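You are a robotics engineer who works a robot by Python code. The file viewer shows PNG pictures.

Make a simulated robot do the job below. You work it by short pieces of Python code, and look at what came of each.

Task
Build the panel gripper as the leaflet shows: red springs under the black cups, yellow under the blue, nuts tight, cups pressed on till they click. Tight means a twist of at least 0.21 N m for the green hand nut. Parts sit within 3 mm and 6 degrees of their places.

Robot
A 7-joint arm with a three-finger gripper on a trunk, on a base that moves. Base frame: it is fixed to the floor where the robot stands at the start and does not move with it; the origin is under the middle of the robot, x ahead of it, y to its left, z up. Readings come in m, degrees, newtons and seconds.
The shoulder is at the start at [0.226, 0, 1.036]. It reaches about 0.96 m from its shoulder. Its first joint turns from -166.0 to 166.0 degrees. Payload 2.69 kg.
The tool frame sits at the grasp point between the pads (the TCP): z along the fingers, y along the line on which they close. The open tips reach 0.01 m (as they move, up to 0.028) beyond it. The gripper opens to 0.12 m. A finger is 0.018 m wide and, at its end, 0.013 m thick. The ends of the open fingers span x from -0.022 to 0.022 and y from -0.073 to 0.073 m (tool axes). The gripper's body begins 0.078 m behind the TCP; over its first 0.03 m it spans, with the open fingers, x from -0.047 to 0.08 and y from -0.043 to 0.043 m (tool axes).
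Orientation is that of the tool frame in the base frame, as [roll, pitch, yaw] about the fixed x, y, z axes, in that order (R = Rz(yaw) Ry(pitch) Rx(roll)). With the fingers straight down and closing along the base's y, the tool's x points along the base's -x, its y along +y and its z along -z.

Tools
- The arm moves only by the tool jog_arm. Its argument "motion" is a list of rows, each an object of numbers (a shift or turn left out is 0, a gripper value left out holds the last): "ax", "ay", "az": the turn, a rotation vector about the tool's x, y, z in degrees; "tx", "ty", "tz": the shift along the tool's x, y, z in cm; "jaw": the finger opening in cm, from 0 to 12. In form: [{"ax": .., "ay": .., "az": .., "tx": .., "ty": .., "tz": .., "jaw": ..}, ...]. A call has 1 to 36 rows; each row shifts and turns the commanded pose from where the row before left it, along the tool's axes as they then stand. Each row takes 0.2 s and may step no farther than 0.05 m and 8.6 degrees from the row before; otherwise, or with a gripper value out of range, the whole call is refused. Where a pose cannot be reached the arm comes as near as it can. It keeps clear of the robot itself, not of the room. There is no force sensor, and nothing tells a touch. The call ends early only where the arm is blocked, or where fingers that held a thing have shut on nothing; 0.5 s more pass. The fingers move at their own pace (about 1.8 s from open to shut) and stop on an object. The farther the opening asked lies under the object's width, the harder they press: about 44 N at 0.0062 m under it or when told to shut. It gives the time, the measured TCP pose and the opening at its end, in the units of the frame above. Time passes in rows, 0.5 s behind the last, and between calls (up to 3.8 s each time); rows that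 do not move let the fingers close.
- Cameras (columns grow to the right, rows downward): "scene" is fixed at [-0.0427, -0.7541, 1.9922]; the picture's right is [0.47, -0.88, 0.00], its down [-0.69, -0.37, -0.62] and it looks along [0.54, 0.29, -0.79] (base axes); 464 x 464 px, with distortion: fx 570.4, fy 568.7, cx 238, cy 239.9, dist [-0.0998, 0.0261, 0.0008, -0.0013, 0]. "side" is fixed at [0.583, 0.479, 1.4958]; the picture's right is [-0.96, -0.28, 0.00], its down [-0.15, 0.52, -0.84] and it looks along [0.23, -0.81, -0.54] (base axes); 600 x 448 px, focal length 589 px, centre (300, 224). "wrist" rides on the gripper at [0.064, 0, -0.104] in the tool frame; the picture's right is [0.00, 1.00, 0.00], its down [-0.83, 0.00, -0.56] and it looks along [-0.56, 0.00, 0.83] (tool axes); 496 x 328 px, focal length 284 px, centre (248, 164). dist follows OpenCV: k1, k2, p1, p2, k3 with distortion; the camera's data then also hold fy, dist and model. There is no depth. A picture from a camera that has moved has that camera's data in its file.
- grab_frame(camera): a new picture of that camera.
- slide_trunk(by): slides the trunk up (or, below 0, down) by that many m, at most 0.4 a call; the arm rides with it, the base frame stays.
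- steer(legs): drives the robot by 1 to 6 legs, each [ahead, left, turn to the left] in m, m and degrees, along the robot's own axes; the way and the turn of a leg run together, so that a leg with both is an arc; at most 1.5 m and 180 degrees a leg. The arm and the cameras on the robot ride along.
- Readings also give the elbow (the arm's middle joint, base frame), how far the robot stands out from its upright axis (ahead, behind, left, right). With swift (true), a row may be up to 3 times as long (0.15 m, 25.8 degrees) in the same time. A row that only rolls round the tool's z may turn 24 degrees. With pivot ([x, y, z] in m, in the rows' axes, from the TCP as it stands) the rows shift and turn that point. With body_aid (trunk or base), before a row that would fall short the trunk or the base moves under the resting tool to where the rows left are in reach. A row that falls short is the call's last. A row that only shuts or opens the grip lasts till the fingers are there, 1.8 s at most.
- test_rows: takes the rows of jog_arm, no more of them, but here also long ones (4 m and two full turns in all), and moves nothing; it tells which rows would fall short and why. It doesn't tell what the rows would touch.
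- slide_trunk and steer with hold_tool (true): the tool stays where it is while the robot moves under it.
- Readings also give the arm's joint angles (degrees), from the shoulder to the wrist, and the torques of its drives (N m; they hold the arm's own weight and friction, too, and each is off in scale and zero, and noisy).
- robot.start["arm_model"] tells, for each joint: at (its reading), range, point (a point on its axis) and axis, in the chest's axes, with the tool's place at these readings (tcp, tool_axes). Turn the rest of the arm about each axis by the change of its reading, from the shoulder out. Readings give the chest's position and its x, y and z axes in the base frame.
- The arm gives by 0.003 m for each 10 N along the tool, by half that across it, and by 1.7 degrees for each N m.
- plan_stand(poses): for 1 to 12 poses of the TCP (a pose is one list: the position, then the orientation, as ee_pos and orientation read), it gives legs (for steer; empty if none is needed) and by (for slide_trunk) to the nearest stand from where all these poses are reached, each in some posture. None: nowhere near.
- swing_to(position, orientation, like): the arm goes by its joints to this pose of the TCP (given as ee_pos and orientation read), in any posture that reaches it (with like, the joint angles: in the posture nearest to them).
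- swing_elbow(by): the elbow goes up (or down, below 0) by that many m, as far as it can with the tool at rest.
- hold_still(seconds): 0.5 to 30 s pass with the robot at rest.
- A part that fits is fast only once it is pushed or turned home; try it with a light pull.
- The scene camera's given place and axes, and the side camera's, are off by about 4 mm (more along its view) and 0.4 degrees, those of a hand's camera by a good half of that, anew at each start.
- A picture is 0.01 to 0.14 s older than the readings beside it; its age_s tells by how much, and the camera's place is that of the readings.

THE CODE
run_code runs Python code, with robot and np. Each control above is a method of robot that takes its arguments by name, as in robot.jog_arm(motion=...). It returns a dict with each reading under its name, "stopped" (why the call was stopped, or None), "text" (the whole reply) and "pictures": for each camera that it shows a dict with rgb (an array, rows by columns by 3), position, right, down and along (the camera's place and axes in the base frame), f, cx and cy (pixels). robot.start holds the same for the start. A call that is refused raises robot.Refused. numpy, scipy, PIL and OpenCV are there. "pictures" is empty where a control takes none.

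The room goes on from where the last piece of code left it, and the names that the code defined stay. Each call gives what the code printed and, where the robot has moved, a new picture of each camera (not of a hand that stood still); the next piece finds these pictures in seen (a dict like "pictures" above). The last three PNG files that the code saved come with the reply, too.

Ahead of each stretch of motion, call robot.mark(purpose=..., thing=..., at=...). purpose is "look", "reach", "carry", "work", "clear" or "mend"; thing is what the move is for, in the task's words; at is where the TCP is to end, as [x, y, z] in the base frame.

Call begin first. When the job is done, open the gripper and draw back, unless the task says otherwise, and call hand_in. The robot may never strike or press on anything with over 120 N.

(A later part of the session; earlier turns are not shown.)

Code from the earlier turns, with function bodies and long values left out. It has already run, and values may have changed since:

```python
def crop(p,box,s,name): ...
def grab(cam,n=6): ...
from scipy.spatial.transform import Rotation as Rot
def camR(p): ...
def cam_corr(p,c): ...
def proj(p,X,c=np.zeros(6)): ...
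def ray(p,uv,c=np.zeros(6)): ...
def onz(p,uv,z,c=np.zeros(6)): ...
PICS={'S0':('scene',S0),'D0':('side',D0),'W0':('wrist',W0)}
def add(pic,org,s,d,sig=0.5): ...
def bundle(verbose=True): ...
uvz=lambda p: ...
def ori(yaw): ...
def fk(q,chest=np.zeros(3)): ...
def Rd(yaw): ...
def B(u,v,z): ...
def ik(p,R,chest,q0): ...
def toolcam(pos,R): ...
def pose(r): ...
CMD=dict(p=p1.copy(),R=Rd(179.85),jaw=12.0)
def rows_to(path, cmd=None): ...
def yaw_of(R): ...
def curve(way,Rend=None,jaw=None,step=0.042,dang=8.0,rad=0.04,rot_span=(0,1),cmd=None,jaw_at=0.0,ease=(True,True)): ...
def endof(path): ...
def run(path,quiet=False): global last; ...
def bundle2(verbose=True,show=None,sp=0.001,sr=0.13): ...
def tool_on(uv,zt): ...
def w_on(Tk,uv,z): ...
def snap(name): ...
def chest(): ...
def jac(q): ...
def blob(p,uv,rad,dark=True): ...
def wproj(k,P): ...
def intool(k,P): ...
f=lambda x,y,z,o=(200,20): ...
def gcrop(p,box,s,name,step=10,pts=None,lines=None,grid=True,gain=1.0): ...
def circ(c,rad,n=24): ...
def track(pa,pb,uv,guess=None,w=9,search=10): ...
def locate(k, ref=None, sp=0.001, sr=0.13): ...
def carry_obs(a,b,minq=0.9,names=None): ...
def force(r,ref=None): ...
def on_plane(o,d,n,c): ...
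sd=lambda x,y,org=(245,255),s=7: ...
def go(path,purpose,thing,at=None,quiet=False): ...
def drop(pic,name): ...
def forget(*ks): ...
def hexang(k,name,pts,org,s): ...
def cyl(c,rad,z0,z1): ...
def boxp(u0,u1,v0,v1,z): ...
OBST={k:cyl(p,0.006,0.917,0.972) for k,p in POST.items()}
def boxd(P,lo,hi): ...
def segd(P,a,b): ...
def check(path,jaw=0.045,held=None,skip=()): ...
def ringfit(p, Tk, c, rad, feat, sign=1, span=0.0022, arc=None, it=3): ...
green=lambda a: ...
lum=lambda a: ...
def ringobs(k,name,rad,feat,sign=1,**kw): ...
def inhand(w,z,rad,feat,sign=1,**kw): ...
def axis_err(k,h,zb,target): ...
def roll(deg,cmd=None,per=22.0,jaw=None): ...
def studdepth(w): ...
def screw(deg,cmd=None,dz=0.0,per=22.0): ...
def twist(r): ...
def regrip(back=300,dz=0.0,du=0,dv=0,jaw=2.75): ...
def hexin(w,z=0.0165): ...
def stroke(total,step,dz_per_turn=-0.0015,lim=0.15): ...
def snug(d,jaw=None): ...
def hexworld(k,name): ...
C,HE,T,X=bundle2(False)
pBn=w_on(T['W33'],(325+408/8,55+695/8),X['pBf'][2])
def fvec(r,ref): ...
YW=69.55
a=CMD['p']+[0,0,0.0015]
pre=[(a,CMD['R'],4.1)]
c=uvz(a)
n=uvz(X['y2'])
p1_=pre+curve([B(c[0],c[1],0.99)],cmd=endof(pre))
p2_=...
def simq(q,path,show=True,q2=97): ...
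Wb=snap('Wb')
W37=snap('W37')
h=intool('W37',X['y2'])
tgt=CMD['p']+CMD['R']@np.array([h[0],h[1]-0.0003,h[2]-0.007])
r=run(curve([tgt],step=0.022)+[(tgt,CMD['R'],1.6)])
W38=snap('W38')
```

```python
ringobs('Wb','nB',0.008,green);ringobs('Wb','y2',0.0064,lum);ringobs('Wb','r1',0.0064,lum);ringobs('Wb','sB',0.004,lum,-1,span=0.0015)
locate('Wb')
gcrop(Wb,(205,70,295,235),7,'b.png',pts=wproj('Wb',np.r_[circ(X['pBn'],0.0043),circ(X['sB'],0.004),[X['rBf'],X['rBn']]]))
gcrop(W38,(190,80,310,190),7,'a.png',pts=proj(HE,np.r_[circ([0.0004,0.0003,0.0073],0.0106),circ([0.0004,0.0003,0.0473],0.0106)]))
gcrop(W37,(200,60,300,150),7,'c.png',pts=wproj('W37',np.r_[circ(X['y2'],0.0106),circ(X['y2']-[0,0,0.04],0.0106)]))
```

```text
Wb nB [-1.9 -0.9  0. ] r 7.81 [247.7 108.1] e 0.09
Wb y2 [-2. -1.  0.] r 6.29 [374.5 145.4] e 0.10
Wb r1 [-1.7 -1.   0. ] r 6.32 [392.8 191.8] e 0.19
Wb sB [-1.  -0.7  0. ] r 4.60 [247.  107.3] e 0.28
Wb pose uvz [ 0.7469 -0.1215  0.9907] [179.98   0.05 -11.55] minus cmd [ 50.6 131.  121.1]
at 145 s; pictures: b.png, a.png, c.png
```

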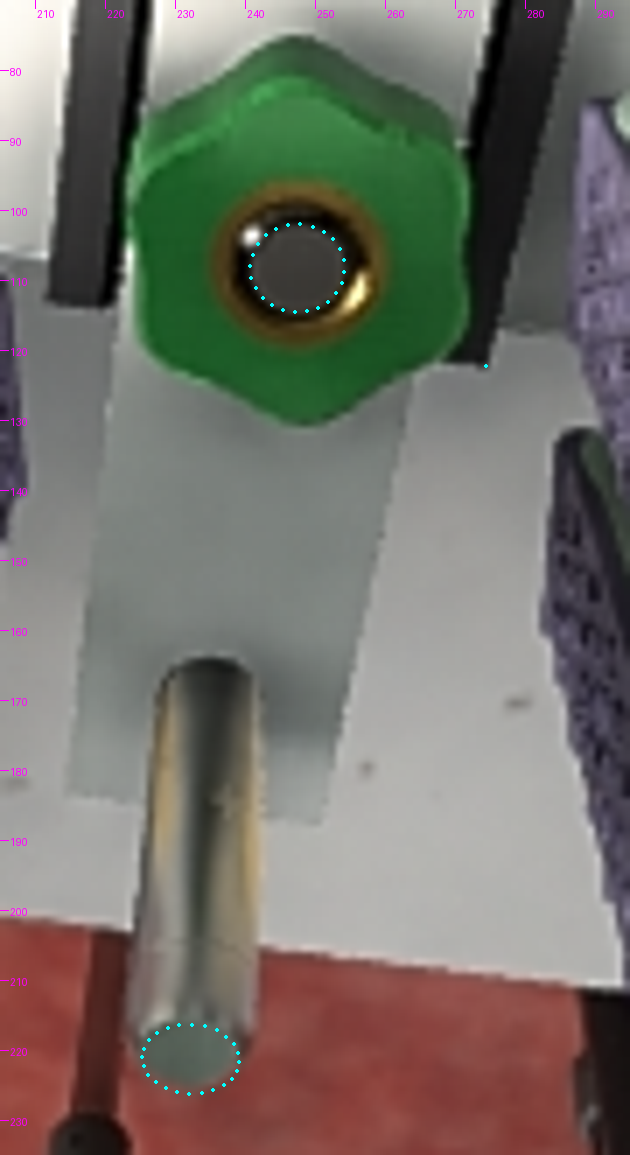

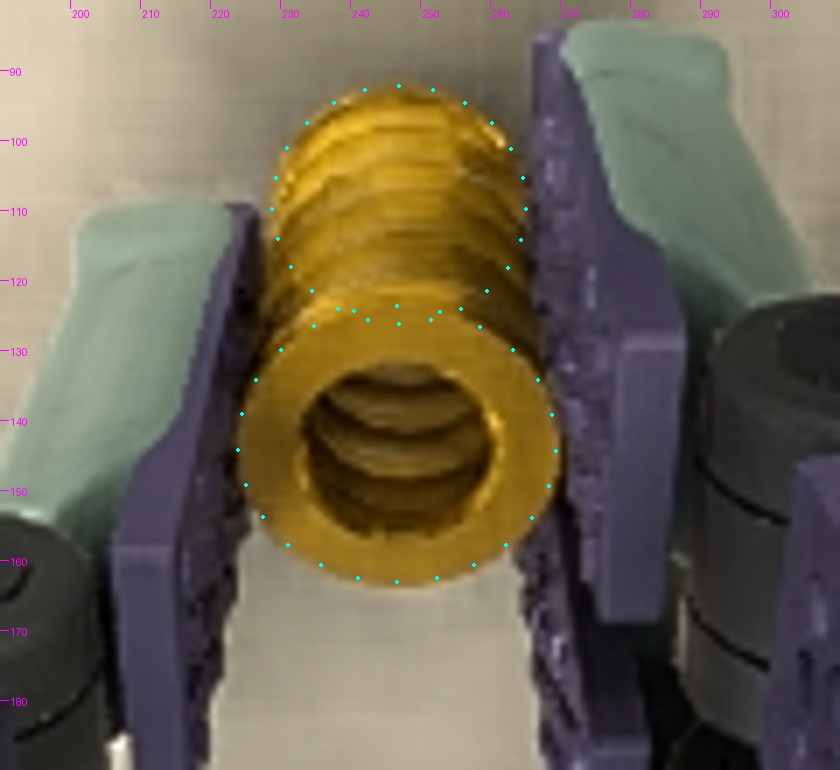

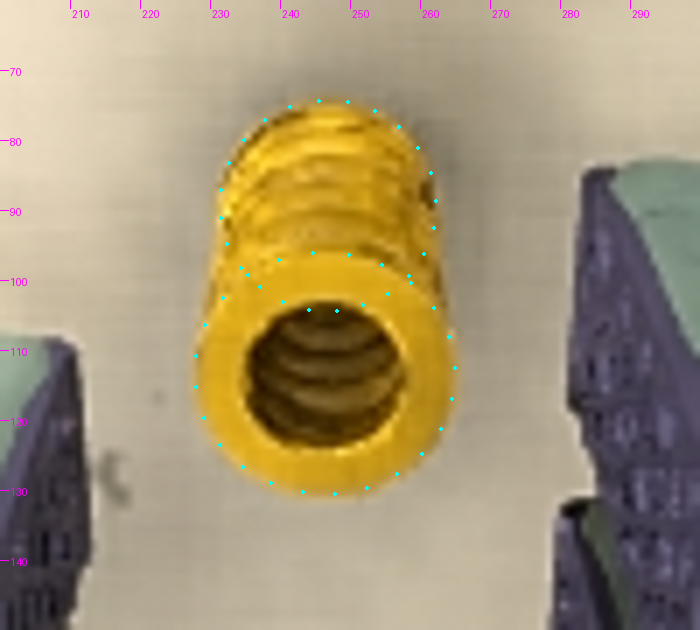

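```python
add('Wb',(205,70),7,dict(pBn=(190,1060),sB=(297,268),rBf=(486,364)))
def carry_path(dest,ztop,yaw=None,lift=0.025):
    c=CMD['p'];pre=curve([c+[0,0,lift]],step=0.012,ease=(True,False))
    return pre+curve([[c[0],c[1],ztop],[dest[0],dest[1],ztop],dest],None if yaw is None else Rd(yaw),rad=0.05,cmd=endof(pre),rot_span=(0.2,0.92),ease=(False,True),step=0.038)
hs=np.array([0.0004,0.0003,0.0473])
tgt=X['pBn']-CMD['R']@hs+[0,0,0.002]
path=carry_path(tgt,1.05)
check(path,jaw=0.021,held=(0.011,0.0473),skip=['y2'])
r=go(path,'carry','yellow spring',at=tgt-[0,0,0.057]);force(r);REF=r
W39=snap('W39');locate('W39');ringobs('W39','nB',0.008,green);locate('W39');inhand(W39,0.0073,0.0064,lum)
e=axis_err('W39',hs,hs[2],X['pBn'])
gcrop(W39,(170,20,400,180),5.5,'a.png',pts=wproj('W39',np.r_[circ(X['pBn']-[0,0,0.0545],0.0058),circ(X['nB'],0.008),[X['B_nm']]]))
```

```text
12 rows; q end [ -45.   97.   51.  133. -124. -112.   13.] elbow [0.578 0.186 1.101] | nearest [(('held', 'Bn'), 2), (('knuckle', 'r1'), 16), (('tips', 'Bn'), 20), (('tips', 'r1'), 22), (('body', 'n2'), 26)] | arm (31, 'An')
every row is in reach
stopped None | cmd [ 0.5988 -0.3543  1.0219] 70.15 | read [0.6006, -0.3545, 1.0222] [180.0, 0.0, 70.0] open 0.0204
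  q [-53.1, 106.6, 54.5, 132.4, -126.9, -102.7, 21.0] tau [1.48, 10.38, -6.85, -5.37, 0.13, -0.16, -0.09]
side force on tool (u,v) [-0.2  0.3] twist 0.01
W39 pose uvz [ 0.6866 -0.123   1.0225] [-179.95   -0.08   70.04] minus cmd [ 1.7 -0.3  0.6]
W39 nB [ 0.7 -0.5  0. ] r 7.85 [335.1  89.4] e 0.05
W39 pose uvz [ 0.686  -0.1229  1.0222] [-179.93   -0.08   70.03] minus cmd [ 1.1 -0.2  0.4]
in hand [0.41 0.3  7.3 ] r 6.50 [246.73 144.33] e 0.16
W39 target - part (u,v,z) mm [-1.09  0.15 -2.38]
Traceback (most recent call last):
  File "code71", line 13, in <module>
    gcrop(W39,(170,20,400,180),5.5,'a.png',pts=wproj('W39',np.r_[circ(X['pBn']-[0,0,0.0545],0.0058),circ(X['nB'],0.008),[X['B_nm']]]))
                                                                                                                         ~^^^^^^^^
KeyError: 'B_nm'
at 148 s; pictures: scene, wrist, side
```

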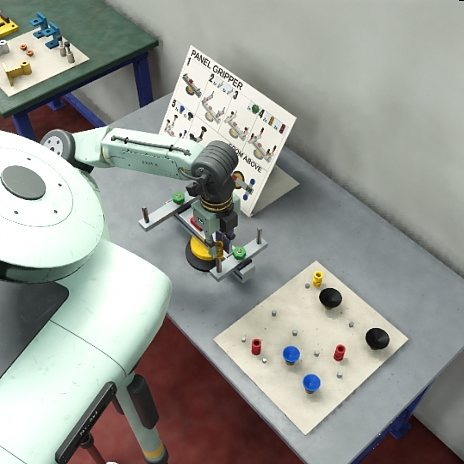

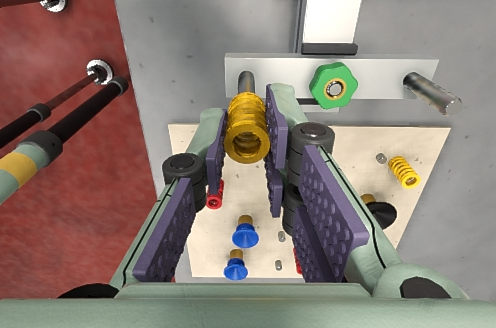

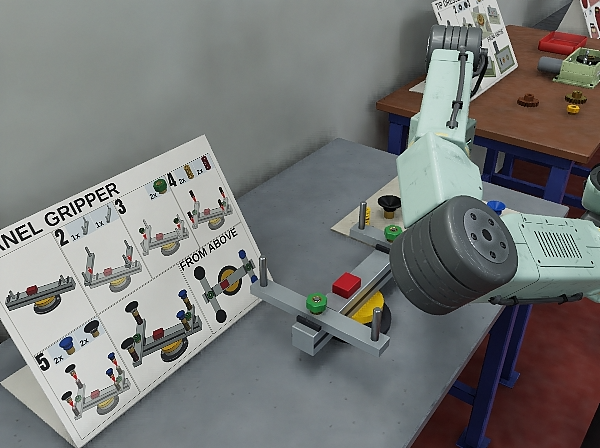

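```python
ringobs('W39','y1',0.0064,lum);locate('W39');e=axis_err('W39',hs,hs[2],X['pBn'])
gcrop(W39,(210,40,480,140),5,'a.png',pts=wproj('W39',np.r_[circ(X['pBn']-[0,0,0.0545],0.0058),circ(X['nB'],0.008),circ(X['pBf'],0.0043),circ(X['pBf']-[0,0,0.0545],0.0058)]))
```

```text
W39 y1 [-0.3  0.7  0. ] r 6.10 [411.  181.2] e 0.15
W39 pose uvz [ 0.6859 -0.1229  1.0225] [-179.96   -0.05   70.03] minus cmd [ 1.1 -0.1  0.6]
W39 target - part (u,v,z) mm [-1.04  0.1  -2.62]
at 148 s; pictures: a.png
```

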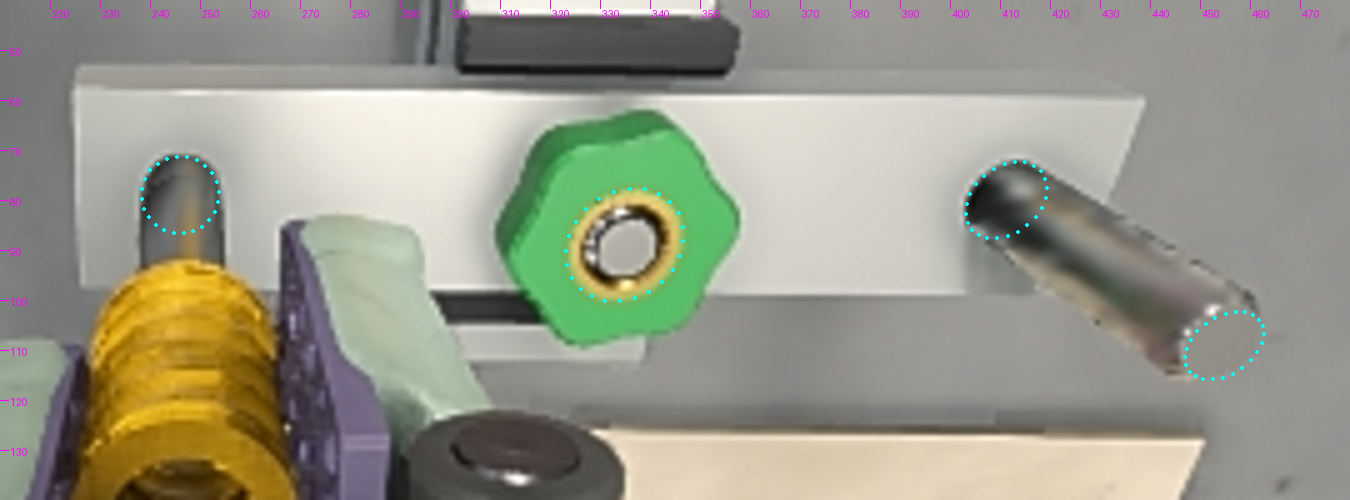

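```python
def slide_on(e,depth,first=0.009,fz=5,fs=7):
    # e: post top minus the part's bottom
    a=CMD['p']+e*[1,1,0]+[0,0,min(0,e[2]+0.0015)];top=CMD['p'][2]+e[2]
    r=run([(a,CMD['R'],None)]+[(np.r_[a[:2],top-z],CMD['R'],None) for z in (0.0015,0.005,first)]);force(r,REF);F=fvec(r,REF)
    if F[2]<fz and np.linalg.norm(F[:2])<fs and not r['stopped']:
        a=CMD['p']+F*[0.00015,0.00015,0];a[2]=top-depth
        r=run(curve([a],step=0.012,ease=(False,True)));force(r,REF);return True
    return False
ok=slide_on(e+B(0.00015,0,0),0.056)
W40=snap('W40');locate('W40');ringobs('W40','nB',0.008,green);locate('W40');inhand(W40,0.0073,0.0064,lum)
gcrop(W40,(190,70,400,200),6,'a.png')
```

```text
stopped None | cmd [ 0.598  -0.3538  1.0102] 70.15 | read [0.5982, -0.3548, 1.0094] [180.0, 0.1, 70.0] open 0.0204
  q [-53.3, 105.5, 55.8, 134.0, -125.5, -101.8, 20.5] tau [1.08, 10.27, -6.59, -4.38, 0.12, -0.13, -0.16]
side force on tool (u,v) [-0.2  0.4] twist -0.06 | change of force (u,v,z) [0.1 0.1 3.2]
stopped None | cmd [ 0.598  -0.3538  0.9632] 70.15 | read [0.5985, -0.3542, 0.9661] [179.9, 0.1, 70.0] open 0.0204
  q [-53.8, 102.6, 61.7, 138.5, -119.7, -98.2, 19.8] tau [1.03, 9.88, -5.45, -2.9, -0.04, -0.07, -0.07]
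side force on tool (u,v) [0.3 0.8] twist 0.03 | change of force (u,v,z) [0.7 0.5 9. ]
W40 pose uvz [ 0.6846 -0.1237  0.966 ] [179.92   0.04  70.03] minus cmd [ 0.6 -1.1  2.8]
W40 nB [-0.3 -1.7  0. ] r 7.87 [364.6 127.3] e 0.06
W40 pose uvz [ 0.6846 -0.1224  0.9654] [179.93   0.01  70.05] minus cmd [0.6 0.2 2.1]
in hand [0.41 0.26 7.3 ] r 6.85 [246.65 144.33] e 0.11
at 150 s; pictures: scene, wrist, side, a.png
```

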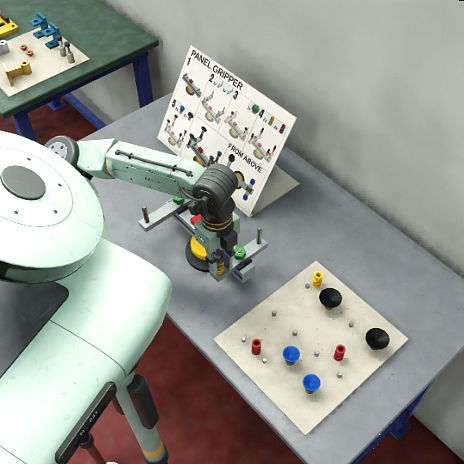

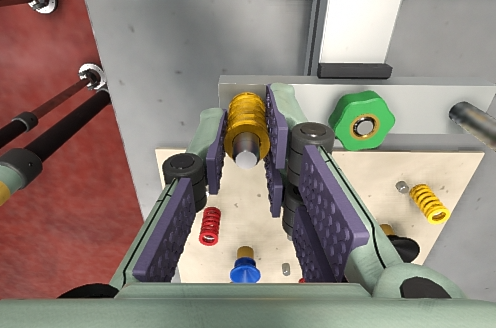

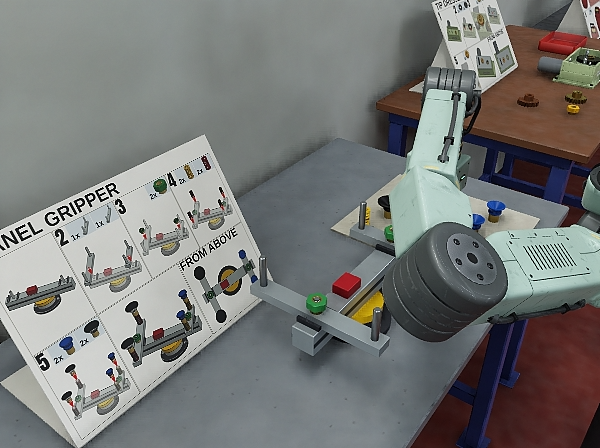

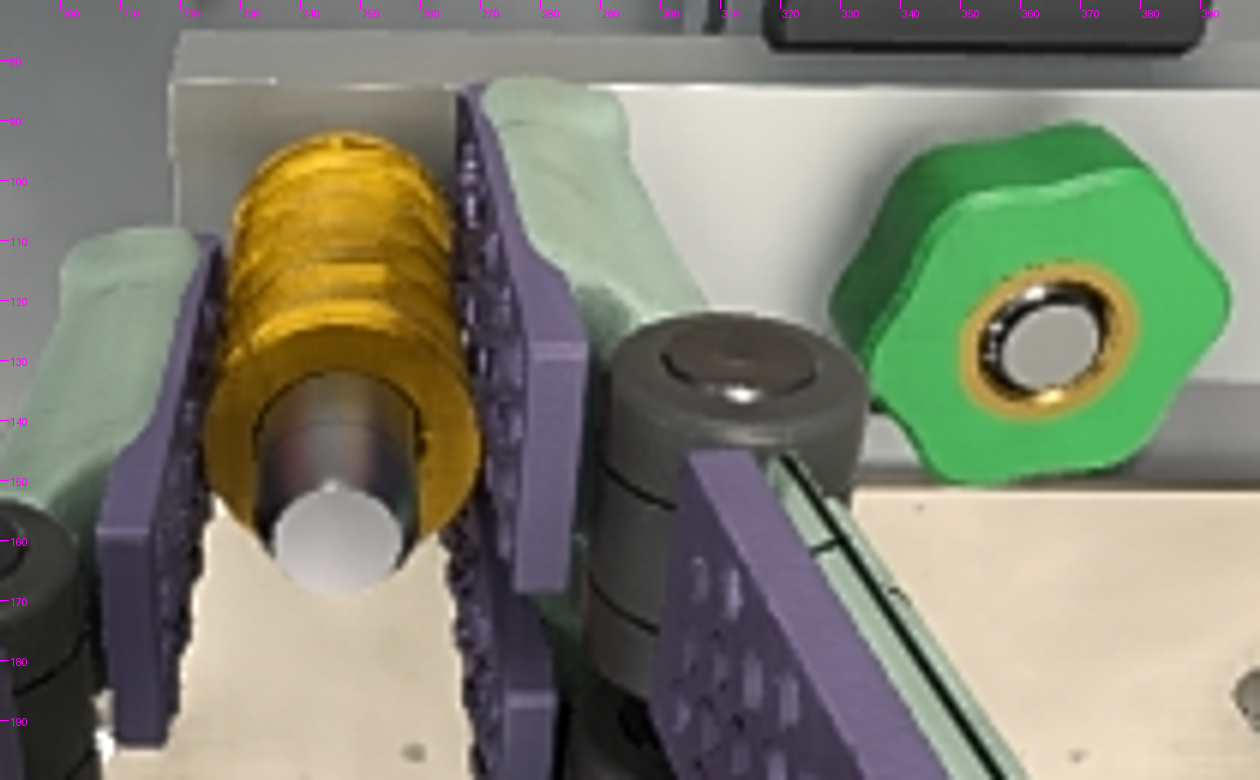

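```python
def release_and_reach(name,thing_old,thing_new,jaw,zup,zcruise,zhover,yaw=None,skip=(),dz=0.0015,jaw_open=None,zgrip=0.007):
    a=CMD['p']+[0,0,dz];pre=[(a,CMD['R'],jaw_open or jaw)]
    p1=pre+curve([[a[0],a[1],zup]],cmd=endof(pre))
    n=X[name];d=(n-a)*[1,1,0];d/=np.linalg.norm(d)
    p2=curve([np.r_[a[:2]+d[:2]*0.02,zcruise],[n[0],n[1],zcruise-0.01],[n[0],n[1],zhover]],None if yaw is None else Rd(yaw),rad=0.07,cmd=endof(p1),jaw=jaw if jaw_open else None,jaw_at=0.25)
    check(p1+p2,jaw=jaw/100,skip=[name]+list(skip))
    return p1,p2
OBST['Bn']=np.r_[OBST['Bn'],cyl(X['pBn'],0.011,0.918,0.958)];OBST.pop('y2')
p1_,p2_=release_and_reach('y1','','',3.4,1.012,1.03,0.903,skip=['Bn'])
go(p1_,'clear','yellow spring',quiet=True)
r=go(p2_,'reach','second yellow spring',at=X['y1']+[0,0,0.007])
W41=snap('W41');locate('W41');ringobs('W41','y1',0.0064,lum);locate('W41');h=intool('W41',X['y1']);print(h,last['elbow'])
```

```text
14 rows; q end [-16.  97.  81. 104. -99. -97.  21.] elbow [0.716 0.059 1.087] | nearest [(('tips', 'n2'), 14), (('tips', 'barB'), 17), (('tips', 'k1'), 19), (('tips', 'sB'), 27), (('knuckle', 'n2'), 27)] | arm (44, 'An')
every row is in reach
stopped None | cmd [ 0.7347 -0.55    0.903 ] 70.15 | read [0.7328, -0.552, 0.9038] [179.9, 0.0, 70.0] open 0.0343
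  q [-17.2, 105.1, 86.7, 103.8, -105.3, -89.6, 22.9] tau [1.0, 15.61, -9.63, -2.01, 0.15, -0.16, -0.15]
W41 pose uvz [ 0.8789 -0.2623  0.9033] [179.92  -0.04  69.99] minus cmd [-1.6 -3.6  0.3]
W41 y1 [-1.6 -1.1  0. ] r 6.43 [247.2 112.6] e 0.11
W41 pose uvz [ 0.88   -0.261   0.9028] [179.89  -0.08  70.  ] minus cmd [-0.6 -2.3 -0.2]
[0.0023 0.0005 0.0394] [0.683, -0.193, 1.1328]
at 154 s; pictures: scene, wrist, side
```

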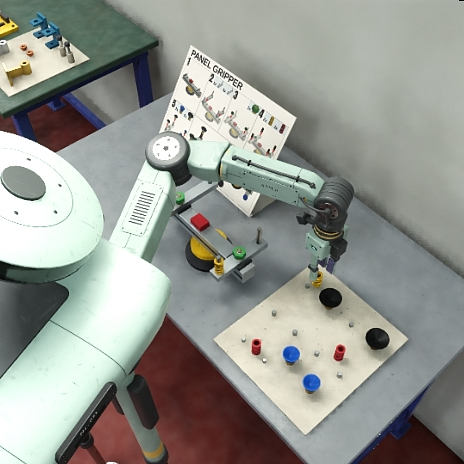

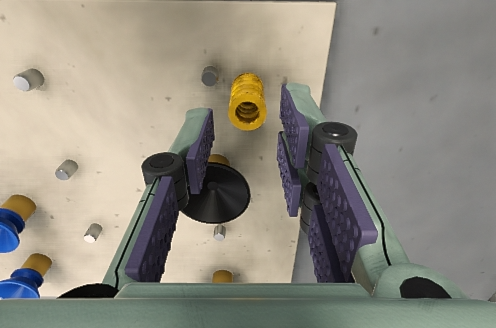

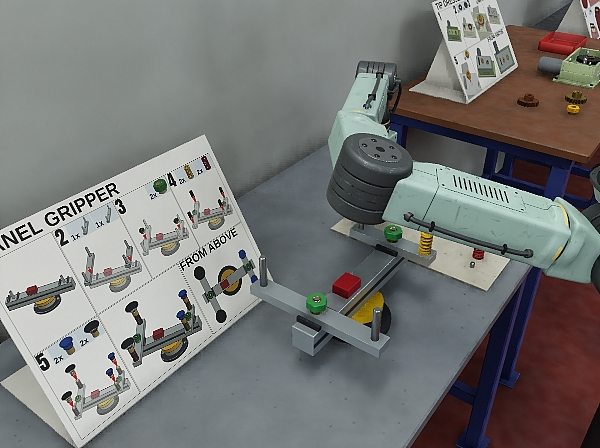

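```python
CMD['R']=Rd(70.03)
def grip_spring(k,name):
    h=intool(k,X[name]);off=T[k][0]-CMD['p']
    tgt=CMD['p']+CMD['R']@np.array([h[0]-0.0002,h[1]-0.0003,h[2]-0.007])
    r=run(curve([tgt],step=0.022)+[(tgt,CMD['R'],1.6)]);force(r)
    w=grab('wrist',3);c,rr=inhand(w,0.0073,0.0064,lum)
    gcrop(w,(190,80,310,190),5,'b.png',pts=proj(HE,np.r_[circ(c,0.0106),circ(c+[0,0,0.04],0.0106)]))
    return c+[0,0,0.04],(0.019<r['opening']<0.023 and np.linalg.norm(c[:2])<0.002),off
hs,ok,off=grip_spring('W41','y1')
if ok:
    tgt=X['pBf']-CMD['R']@hs+[0,0,0.002]-off*[.5,.5,0]
    path=carry_path(tgt,1.05);check(path,jaw=0.021,held=(0.011,0.0473),skip=['y1'])
    r=go(path,'carry','second yellow spring',at=tgt-[0,0,0.057]);force(r);REF=r
    W42=snap('W42');locate('W42');ringobs('W42','nB',0.008,green);locate('W42');inhand(W42,0.0073,0.0064,lum)
    e=axis_err('W42',hs,hs[2],X['pBf'])
    gcrop(W42,(20,40,300,170),5,'a.png',pts=wproj('W42',np.r_[circ(X['pBf']-[0,0,0.0545],0.0058),circ(X['nB'],0.008),circ(X['pBn'],0.0043)]))
```

```text
stopped None | cmd [ 0.7356 -0.5481  0.8706] 70.03 | read [0.7349, -0.5486, 0.8705] [179.9, 0.0, 70.0] open 0.02
  q [-17.5, 102.9, 89.6, 105.2, -102.5, -87.1, 22.5] tau [1.2, 16.04, -9.62, -1.89, 0.13, -0.22, -0.16]
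side force on tool (u,v) [-0.1  0.1] twist -0.06
in hand [-0.74  0.42  7.3 ] r 6.48 [246.98 146.45] e 0.09
13 rows; q end [ -36.   97.   60.  113. -109. -114.   27.] elbow [0.63  0.152 1.098] | nearest [(('held', 'Bf'), 2), (('tips', 'k1'), 15), (('tips', 'Bf'), 20), (('knuckle', 'k1'), 23), (('held', 'k1'), 29)] | arm (44, 'An')
every row is in reach
stopped None | cmd [ 0.7162 -0.395   1.0219] 70.03 | read [0.7159, -0.3959, 1.0229] [180.0, 0.0, 70.0] open 0.02
  q [-42.1, 108.9, 66.9, 112.8, -116.8, -102.5, 32.2] tau [1.57, 13.74, -8.63, -3.93, 0.1, -0.18, -0.13]
side force on tool (u,v) [-0.1  0.2] twist -0.03
W42 pose uvz [ 0.8088 -0.122   1.0228] [179.97  -0.01  69.95] minus cmd [-0.3 -2.1  0.9]
W42 nB [ 0.1 -1.7  0. ] r 7.82 [158.2  90.8] e 0.05
W42 pose uvz [ 0.8081 -0.1207  1.0225] [179.99  -0.06  69.92] minus cmd [-1.  -0.8  0.7]
in hand [-0.85  0.61  7.3 ] r 6.60 [247.39 146.66] e 0.10
W42 target - part (u,v,z) mm [ 0.66 -0.4  -2.66]
at 159 s; pictures: scene, wrist, side, b.png, a.png
```

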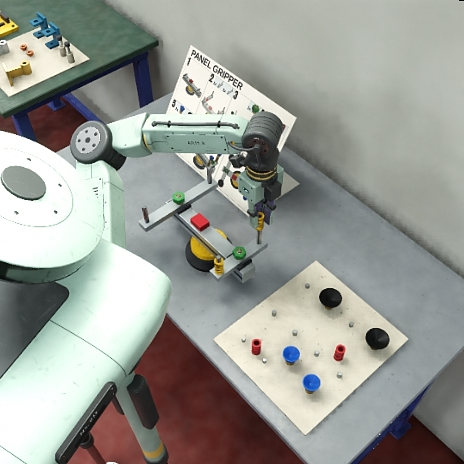

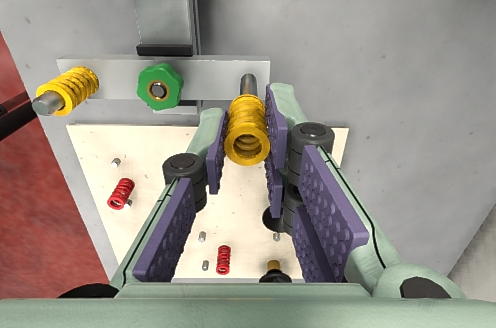

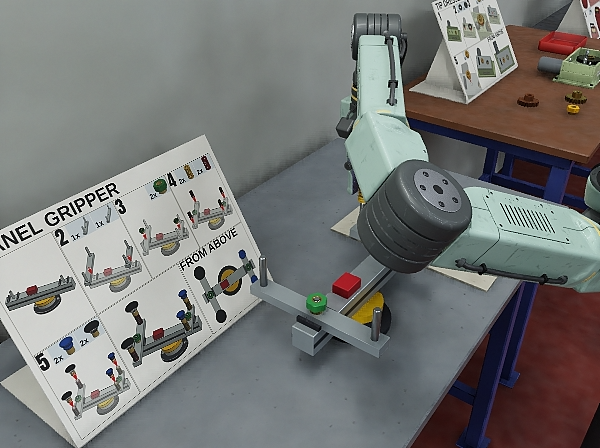

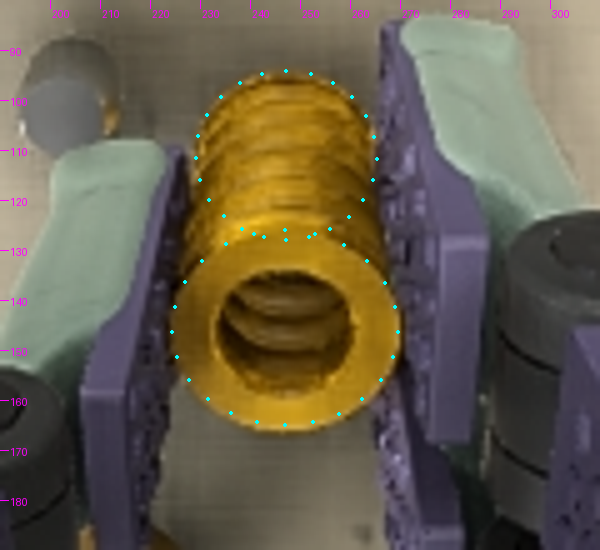

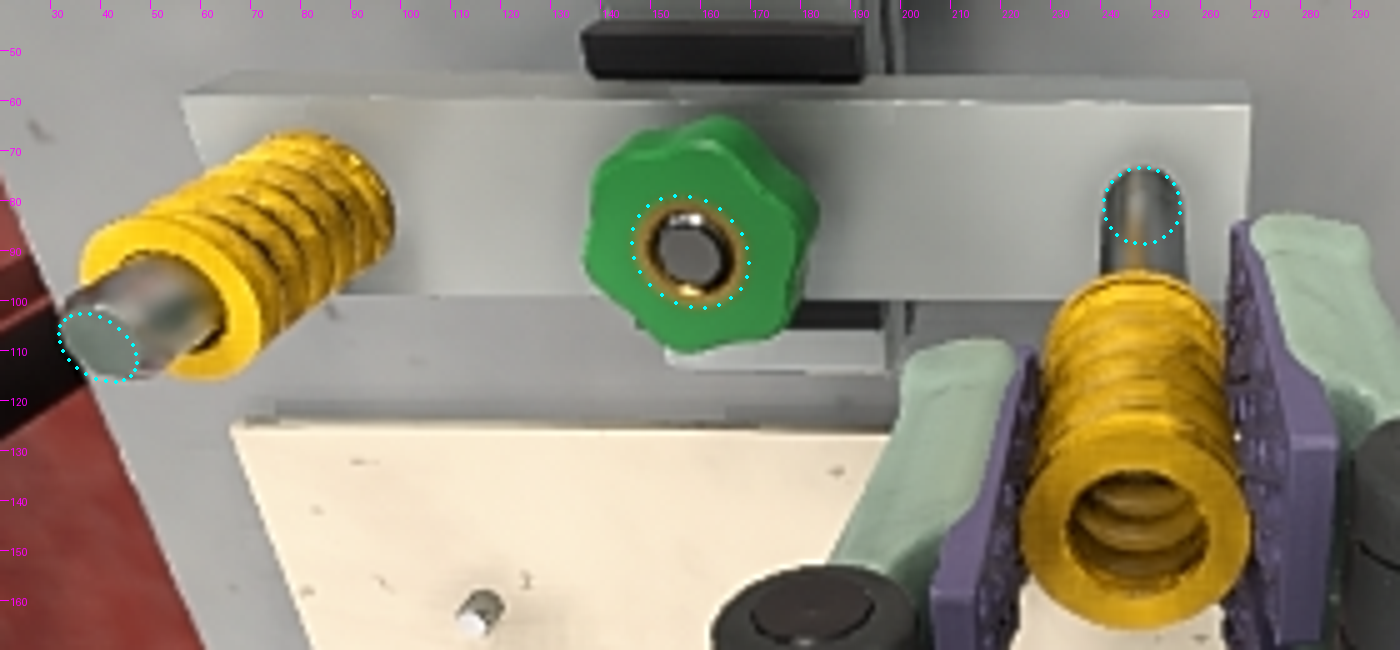

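```python
ok=slide_on(e-B(0.0001,0,0),0.056)
W43=snap('W43');locate('W43');ringobs('W43','nB',0.008,green);locate('W43');inhand(W43,0.0073,0.0064,lum)
```

```text
stopped None | cmd [ 0.7166 -0.3956  1.0102] 70.03 | read [0.715, -0.3957, 1.0099] [-179.9, 0.1, 70.0] open 0.02
  q [-41.9, 107.8, 68.1, 113.8, -115.6, -101.7, 31.9] tau [0.83, 13.08, -8.94, -4.19, 0.33, -0.13, -0.05]
side force on tool (u,v) [-1.  -0.1] twist 0.05 | change of force (u,v,z) [-0.9 -0.4  0.1]
stopped None | cmd [ 0.7164 -0.3956  0.9632] 70.03 | read [0.7161, -0.3964, 0.9654] [180.0, 0.1, 69.9] open 0.02
  q [-42.7, 105.0, 72.8, 117.7, -111.4, -97.7, 31.2] tau [0.52, 13.73, -8.42, -3.92, 0.74, -0.38, -0.1]
side force on tool (u,v) [-1.8 -1.7] twist 0.00 | change of force (u,v,z) [-1.5 -1.9  1.4]
W43 pose uvz [ 0.8095 -0.1214  0.9652] [179.95   0.03  69.88] minus cmd [ 0.  -1.1  2. ]
W43 nB [-0.6 -0.8  0. ] r 7.89 [126.2 128.8] e 0.05
W43 pose uvz [ 0.8096 -0.1207  0.9648] [179.95   0.01  69.87] minus cmd [ 0.1 -0.4  1.6]
in hand [-0.46  0.26  7.3 ] r 6.50 [246.63 145.95] e 0.16
at 161 s; pictures: scene, wrist, side
```

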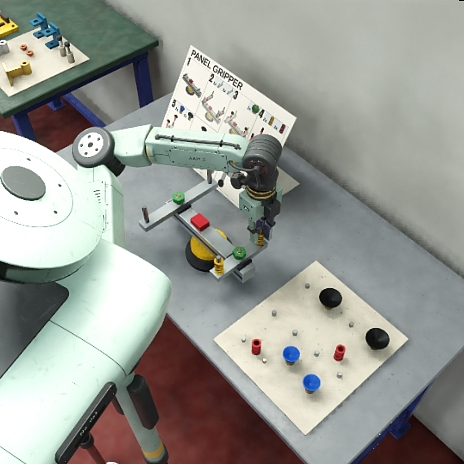

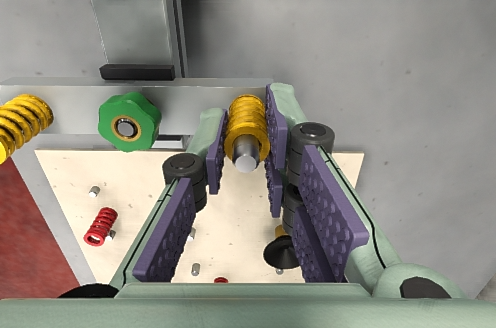

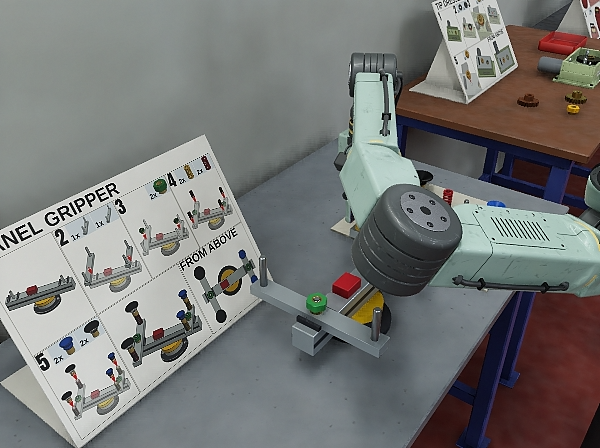

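```python
OBST['Bf']=np.r_[OBST['Bf'],cyl(X['pBf'],0.011,0.918,0.958)];OBST.pop('y1')
CMD['R']=Rd(69.95)
p1_,p2_=release_and_reach('r1','','',3.6,1.012,1.03,0.903,skip=['Bf'])
check(p1_+p2_+[(p2_[-1][0]-[0,0,0.033],CMD['R'],None)],jaw=0.036,skip=['r1','Bf'])
```

```text
14 rows; q end [ -16.   97.   72.  141. -108.  -96.  -17.] elbow [0.714 0.057 1.091] | nearest [(('tips', 'n2'), 14), (('tips', 'barB'), 17), (('tips', 'sB'), 25), (('knuckle', 'n2'), 27), (('tips', 'beam'), 29)] | arm (43, 'An')
every row is in reach
15 rows; q end [ -17.   97.   78.  142. -104.  -92.  -17.] elbow [0.713 0.06  1.087] | nearest [(('tips', 'n2'), 14), (('tips', 'barB'), 17), (('tips', 'sB'), 25), (('knuckle', 'n2'), 27), (('tips', 'b1'), 28)] | arm (43, 'An')
every row is in reach
at 161 s; pictures: scene, wrist, side
```

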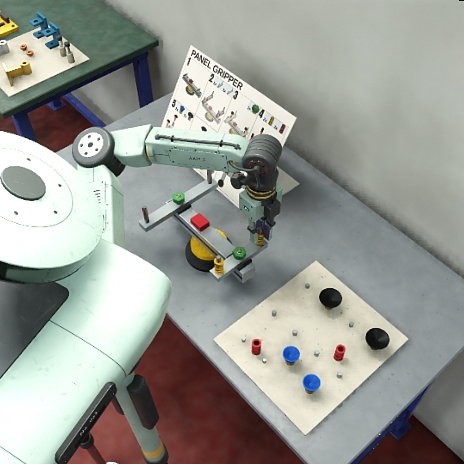

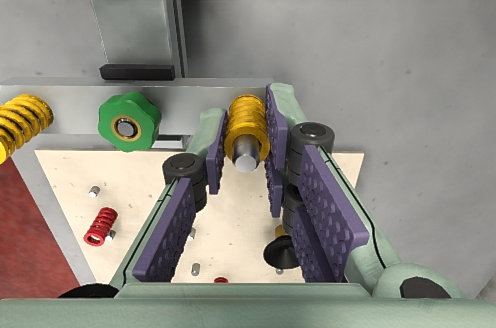

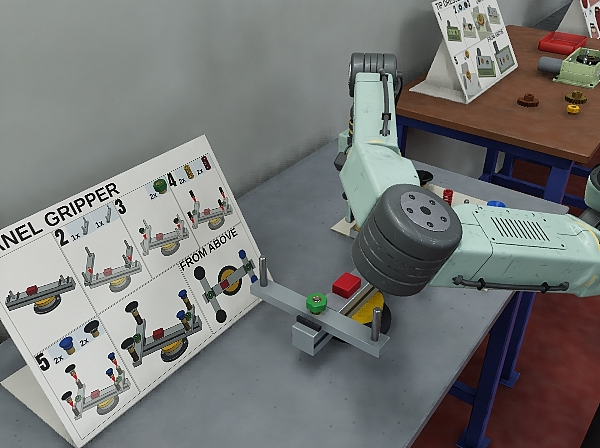

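```python
go(p1_,'clear','second yellow spring',quiet=True)
r=go(p2_,'reach','red spring',at=X['r1']+[0,0,0.007])
W44=snap('W44');locate('W44');ringobs('W44','r1',0.0064,lum);locate('W44');h=intool('W44',X['r1']);print(h,X['r1'],last['elbow'])
gcrop(W44,(190,60,310,170),6,'a.png',pts=wproj('W44',np.r_[circ(X['r1'],0.0106),circ(X['r1']-[0,0,0.04],0.0106)]))
```

```text
stopped None | cmd [ 0.5014 -0.5018  0.903 ] 69.95 | read [0.502, -0.5033, 0.903] [-179.9, 0.0, 69.9] open 0.0362
  q [-18.6, 106.3, 74.9, 140.7, -111.9, -86.7, -13.7] tau [0.48, 9.96, -7.46, -2.76, 0.13, -0.14, -0.1]
W44 pose uvz [ 0.6455 -0.2967  0.9028] [-179.94   -0.06   69.93] minus cmd [ 0.4 -1.8 -0.2]
W44 r1 [ 0. -0.  0.] r 6.42 [245.8 113.9] e 0.15
W44 pose uvz [ 0.6455 -0.2967  0.9028] [-179.94   -0.06   69.93] minus cmd [ 0.4 -1.8 -0.2]
[ 0.0017 -0.0004  0.0387] [ 0.5014 -0.5018  0.8641] [0.6756, -0.1873, 1.1453]
at 165 s; pictures: scene, wrist, side, a.png
```

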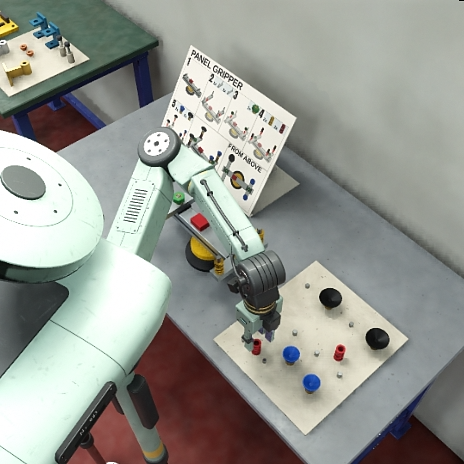

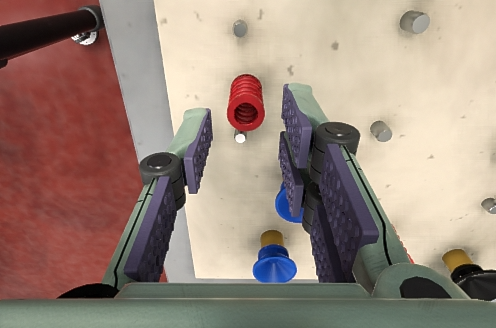

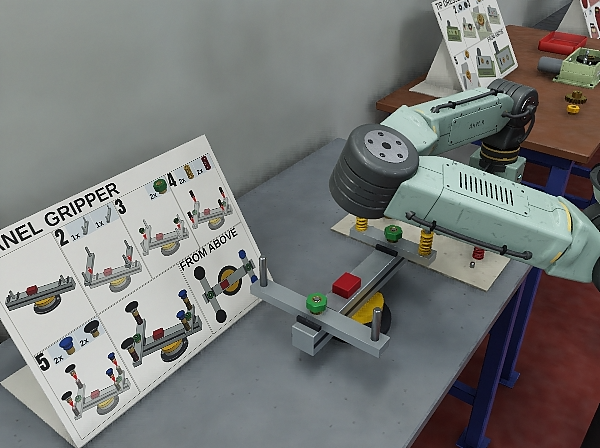

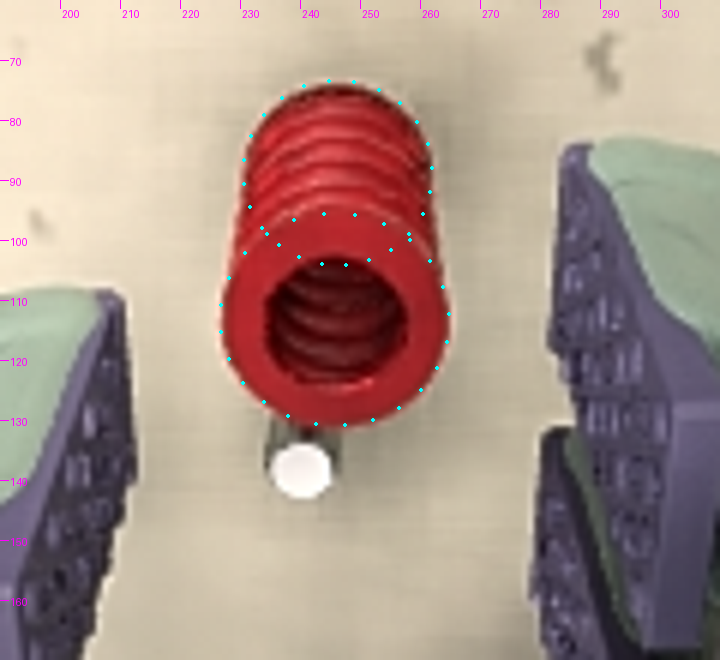

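```python
hs,ok,off=grip_spring('W44','r1');print(ok)
X['pAn']=B(0.6473,0.1071,X['pAf'][2]+0.0003)
tgt=X['pAn']-CMD['R']@hs+[0,0,0.002]-off*[.5,.5,0]
path=carry_path(tgt,1.05);check(path,jaw=0.021,held=(0.011,0.0473),skip=['r1'])
```

```text
stopped None | cmd [ 0.5013 -0.5001  0.8713] 69.95 | read [0.5012, -0.5003, 0.8717] [-179.9, 0.0, 70.0] open 0.0203
  q [-18.2, 104.3, 80.3, 142.5, -106.4, -84.5, -14.8] tau [1.16, 11.04, -7.34, -2.36, 0.06, -0.17, -0.11]
side force on tool (u,v) [0.2 0.3] twist -0.01
in hand [-0.97  0.85  7.3 ] r 6.68 [247.89 146.87] e 0.08
True
19 rows; q end [ -85.   97.   56.  124. -117. -113.   64.] elbow [0.341 0.222 1.099] | nearest [(('held', 'An'), 2), (('tips', 'An'), 20), (('tips', 'b1'), 31), (('knuckle', 'b1'), 34), (('held', 'Bn'), 38)] | arm (49, 'An')
every row is in reach
at 167 s; pictures: scene, wrist, side, b.png
```

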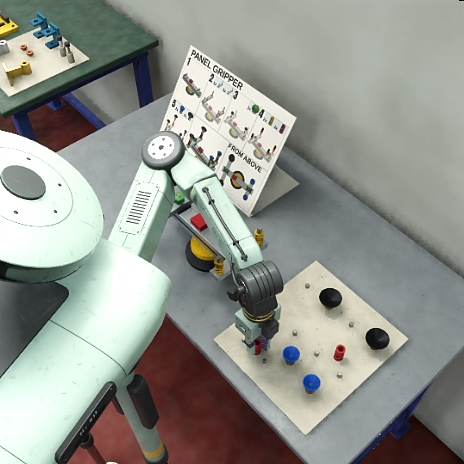

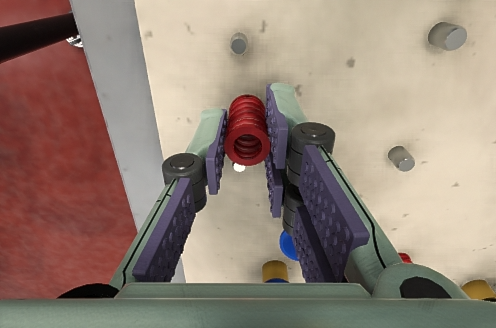

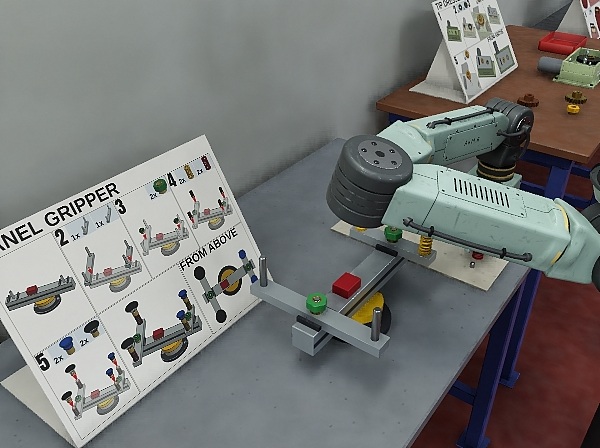

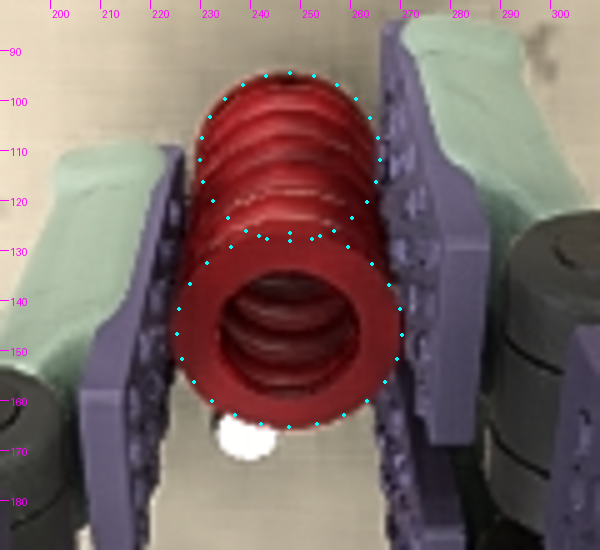

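```python
r=go(path,'carry','red spring',at=tgt-[0,0,0.057]);force(r);REF=r
W45=snap('W45');locate('W45');ringobs('W45','nA',0.008,green);locate('W45');inhand(W45,0.0073,0.0064,lum)
e=axis_err('W45',hs,hs[2],X['pAn'])
gcrop(W45,(210,40,440,140),6,'a.png',pts=wproj('W45',np.r_[circ(X['pAn']-[0,0,0.0545],0.0058),circ(X['nA'],0.008)]))
D45=grab('side');gcrop(D45,(350,265,410,345),10,'b.png')
```

```text
stopped None | cmd [ 0.6436 -0.1237  1.0217] 69.95 | read [0.6454, -0.1238, 1.0218] [-179.9, 0.0, 69.9] open 0.0203
  q [-91.1, 106.8, 60.7, 123.6, -120.8, -103.5, 69.4] tau [1.03, 12.04, -7.98, -3.99, 0.11, -0.17, -0.18]
side force on tool (u,v) [-0.3  0.1] twist -0.08
W45 pose uvz [0.6483 0.1089 1.022 ] [-179.93   -0.03   69.9 ] minus cmd [ 2.1 -0.   0.3]
W45 nA [ 0.1 -0.3  0. ] r 7.81 [390.6  92.7] e 0.05
W45 pose uvz [0.6482 0.1091 1.0219] [-179.92   -0.04   69.91] minus cmd [2.  0.1 0.2]
in hand [-0.85  0.56  7.3 ] r 6.53 [247.29 146.66] e 0.09
W45 target - part (u,v,z) mm [-1.7  -1.06 -2.16]
at 171 s; pictures: scene, wrist, side, a.png, b.png
```

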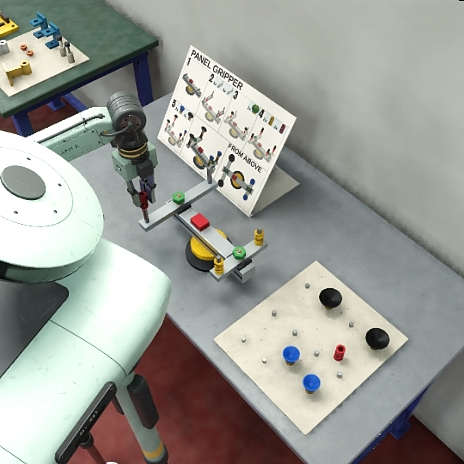

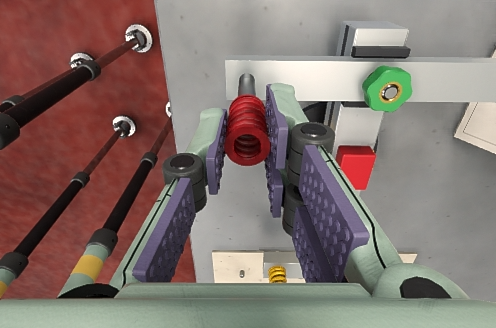

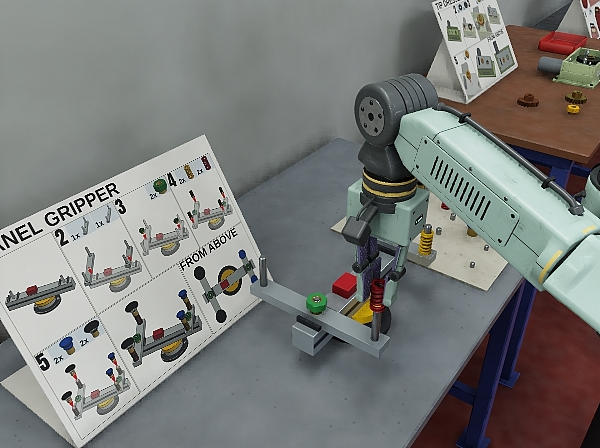

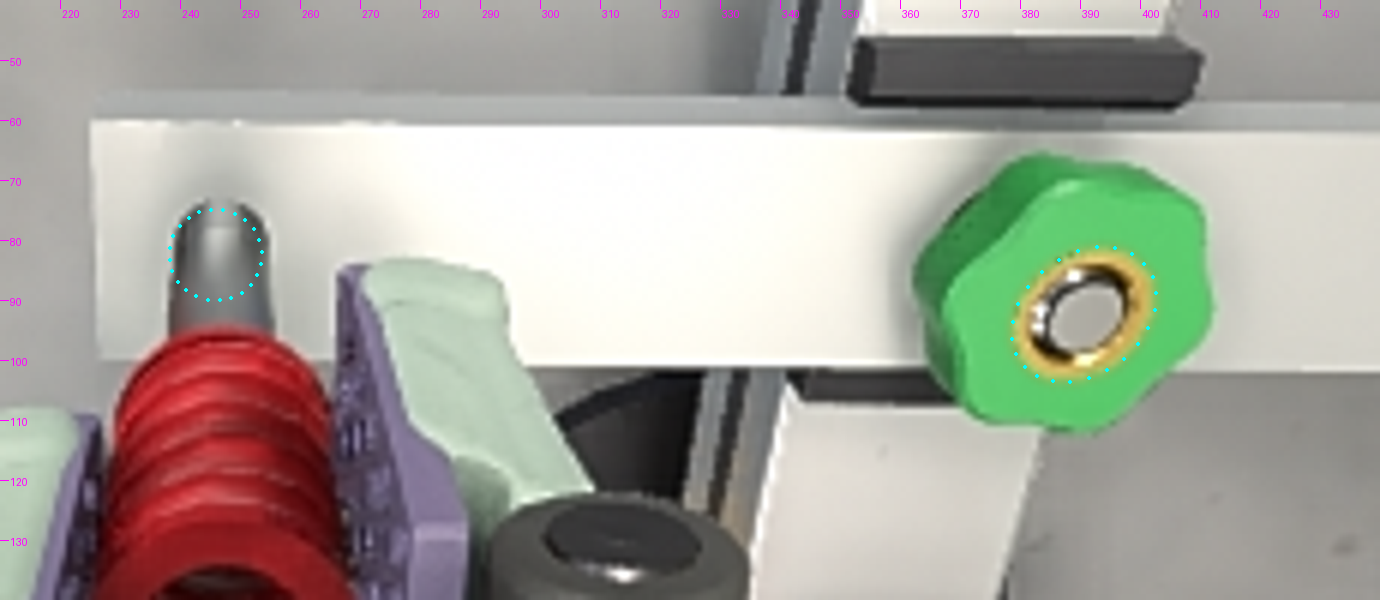

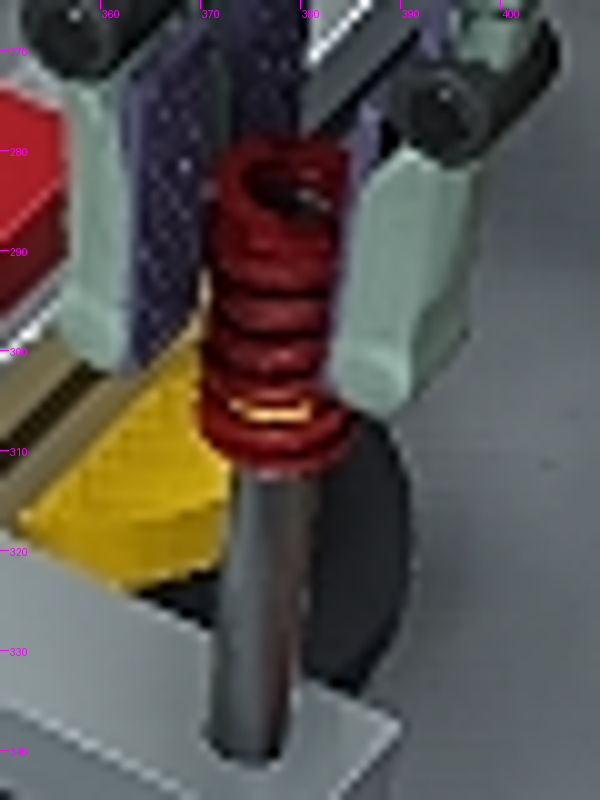

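```python
def foot(k,name,z=0.918):
    c,rr,uv,er=ringfit(PICS[k][1],T[k],X[name]*[1,1,0]+[0,0,z],0.006,lum,1,arc=(-85,85));print('foot',uvz(c),'moved',(uvz(c-X[name])[:2]*1000).round(1),'r',round(rr*1000,2),'e',round(er,2));return c
c=foot('W45','pAn');print(uvz(w_on(T['W45'],(232,60.2),0.918)),uvz(w_on(T['W45'],(232,100),0.918)))
foot('W39','pBn');foot('W42','pBf')
X['pAn']=B(0.6479,0.1082,X['pAn'][2])
hs=np.array([-0.0009,0.0006,0.0473]);e=axis_err('W45',hs,hs[2],X['pAn'])
ok=slide_on(e,0.056)
W46=snap('W46');locate('W46');ringobs('W46','nA',0.008,green);locate('W46');inhand(W46,0.0073,0.0064,lum)
D46=grab('side');gcrop(D46,(350,285,410,360),10,'b.png')
```

```text
foot [0.6481 0.1085 0.918 ] moved [0.8 1.4] r 5.73 e 0.09
[0.6372 0.1234 0.918 ] [0.6365 0.0933 0.918 ]
foot [ 0.6855 -0.1219  0.918 ] moved [0.4 0.4] r 5.71 e 0.04
foot [ 0.8094 -0.1218  0.918 ] moved [ 0.2 -0. ] r 5.79 e 0.06
W45 target - part (u,v,z) mm [-0.85 -0.03 -2.16]
stopped None | cmd [ 0.6428 -0.1234  1.0105] 69.95 | read [0.6432, -0.1249, 1.0116] [179.9, -0.2, 70.0] open 0.0203
  q [-91.5, 105.6, 61.4, 125.1, -119.6, -102.7, 69.0] tau [1.18, 11.99, -7.14, -2.91, -0.44, -0.67, -0.13]
side force on tool (u,v) [2.2 1.4] twist -0.03 | change of force (u,v,z) [2.5 1.4 2. ]
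stopped None | cmd [ 0.6432 -0.1234  0.9635] 69.95 | read [0.6445, -0.1232, 0.9636] [180.0, -0.1, 69.9] open 0.0203
  q [-92.1, 102.6, 66.8, 129.0, -114.6, -99.3, 68.3] tau [0.97, 11.99, -7.88, -3.4, -0.05, -0.54, -0.07]
side force on tool (u,v) [1.2 0.1] twist 0.03 | change of force (u,v,z) [1.5 0.2 0.5]
W46 pose uvz [0.6463 0.1091 0.9637] [179.96  -0.08  69.92] minus cmd [ 0.5 -0.   0.2]
W46 nA [-1.   1.1  0. ] r 7.67 [437.9 130.6] e 0.08
W46 pose uvz [0.647  0.1088 0.9644] [179.93  -0.07  69.91] minus cmd [ 1.2 -0.3  0.9]
in hand [-0.44  0.7   7.3 ] r 6.53 [247.58 145.9 ] e 0.12
at 173 s; pictures: scene, wrist, side, b.png
```

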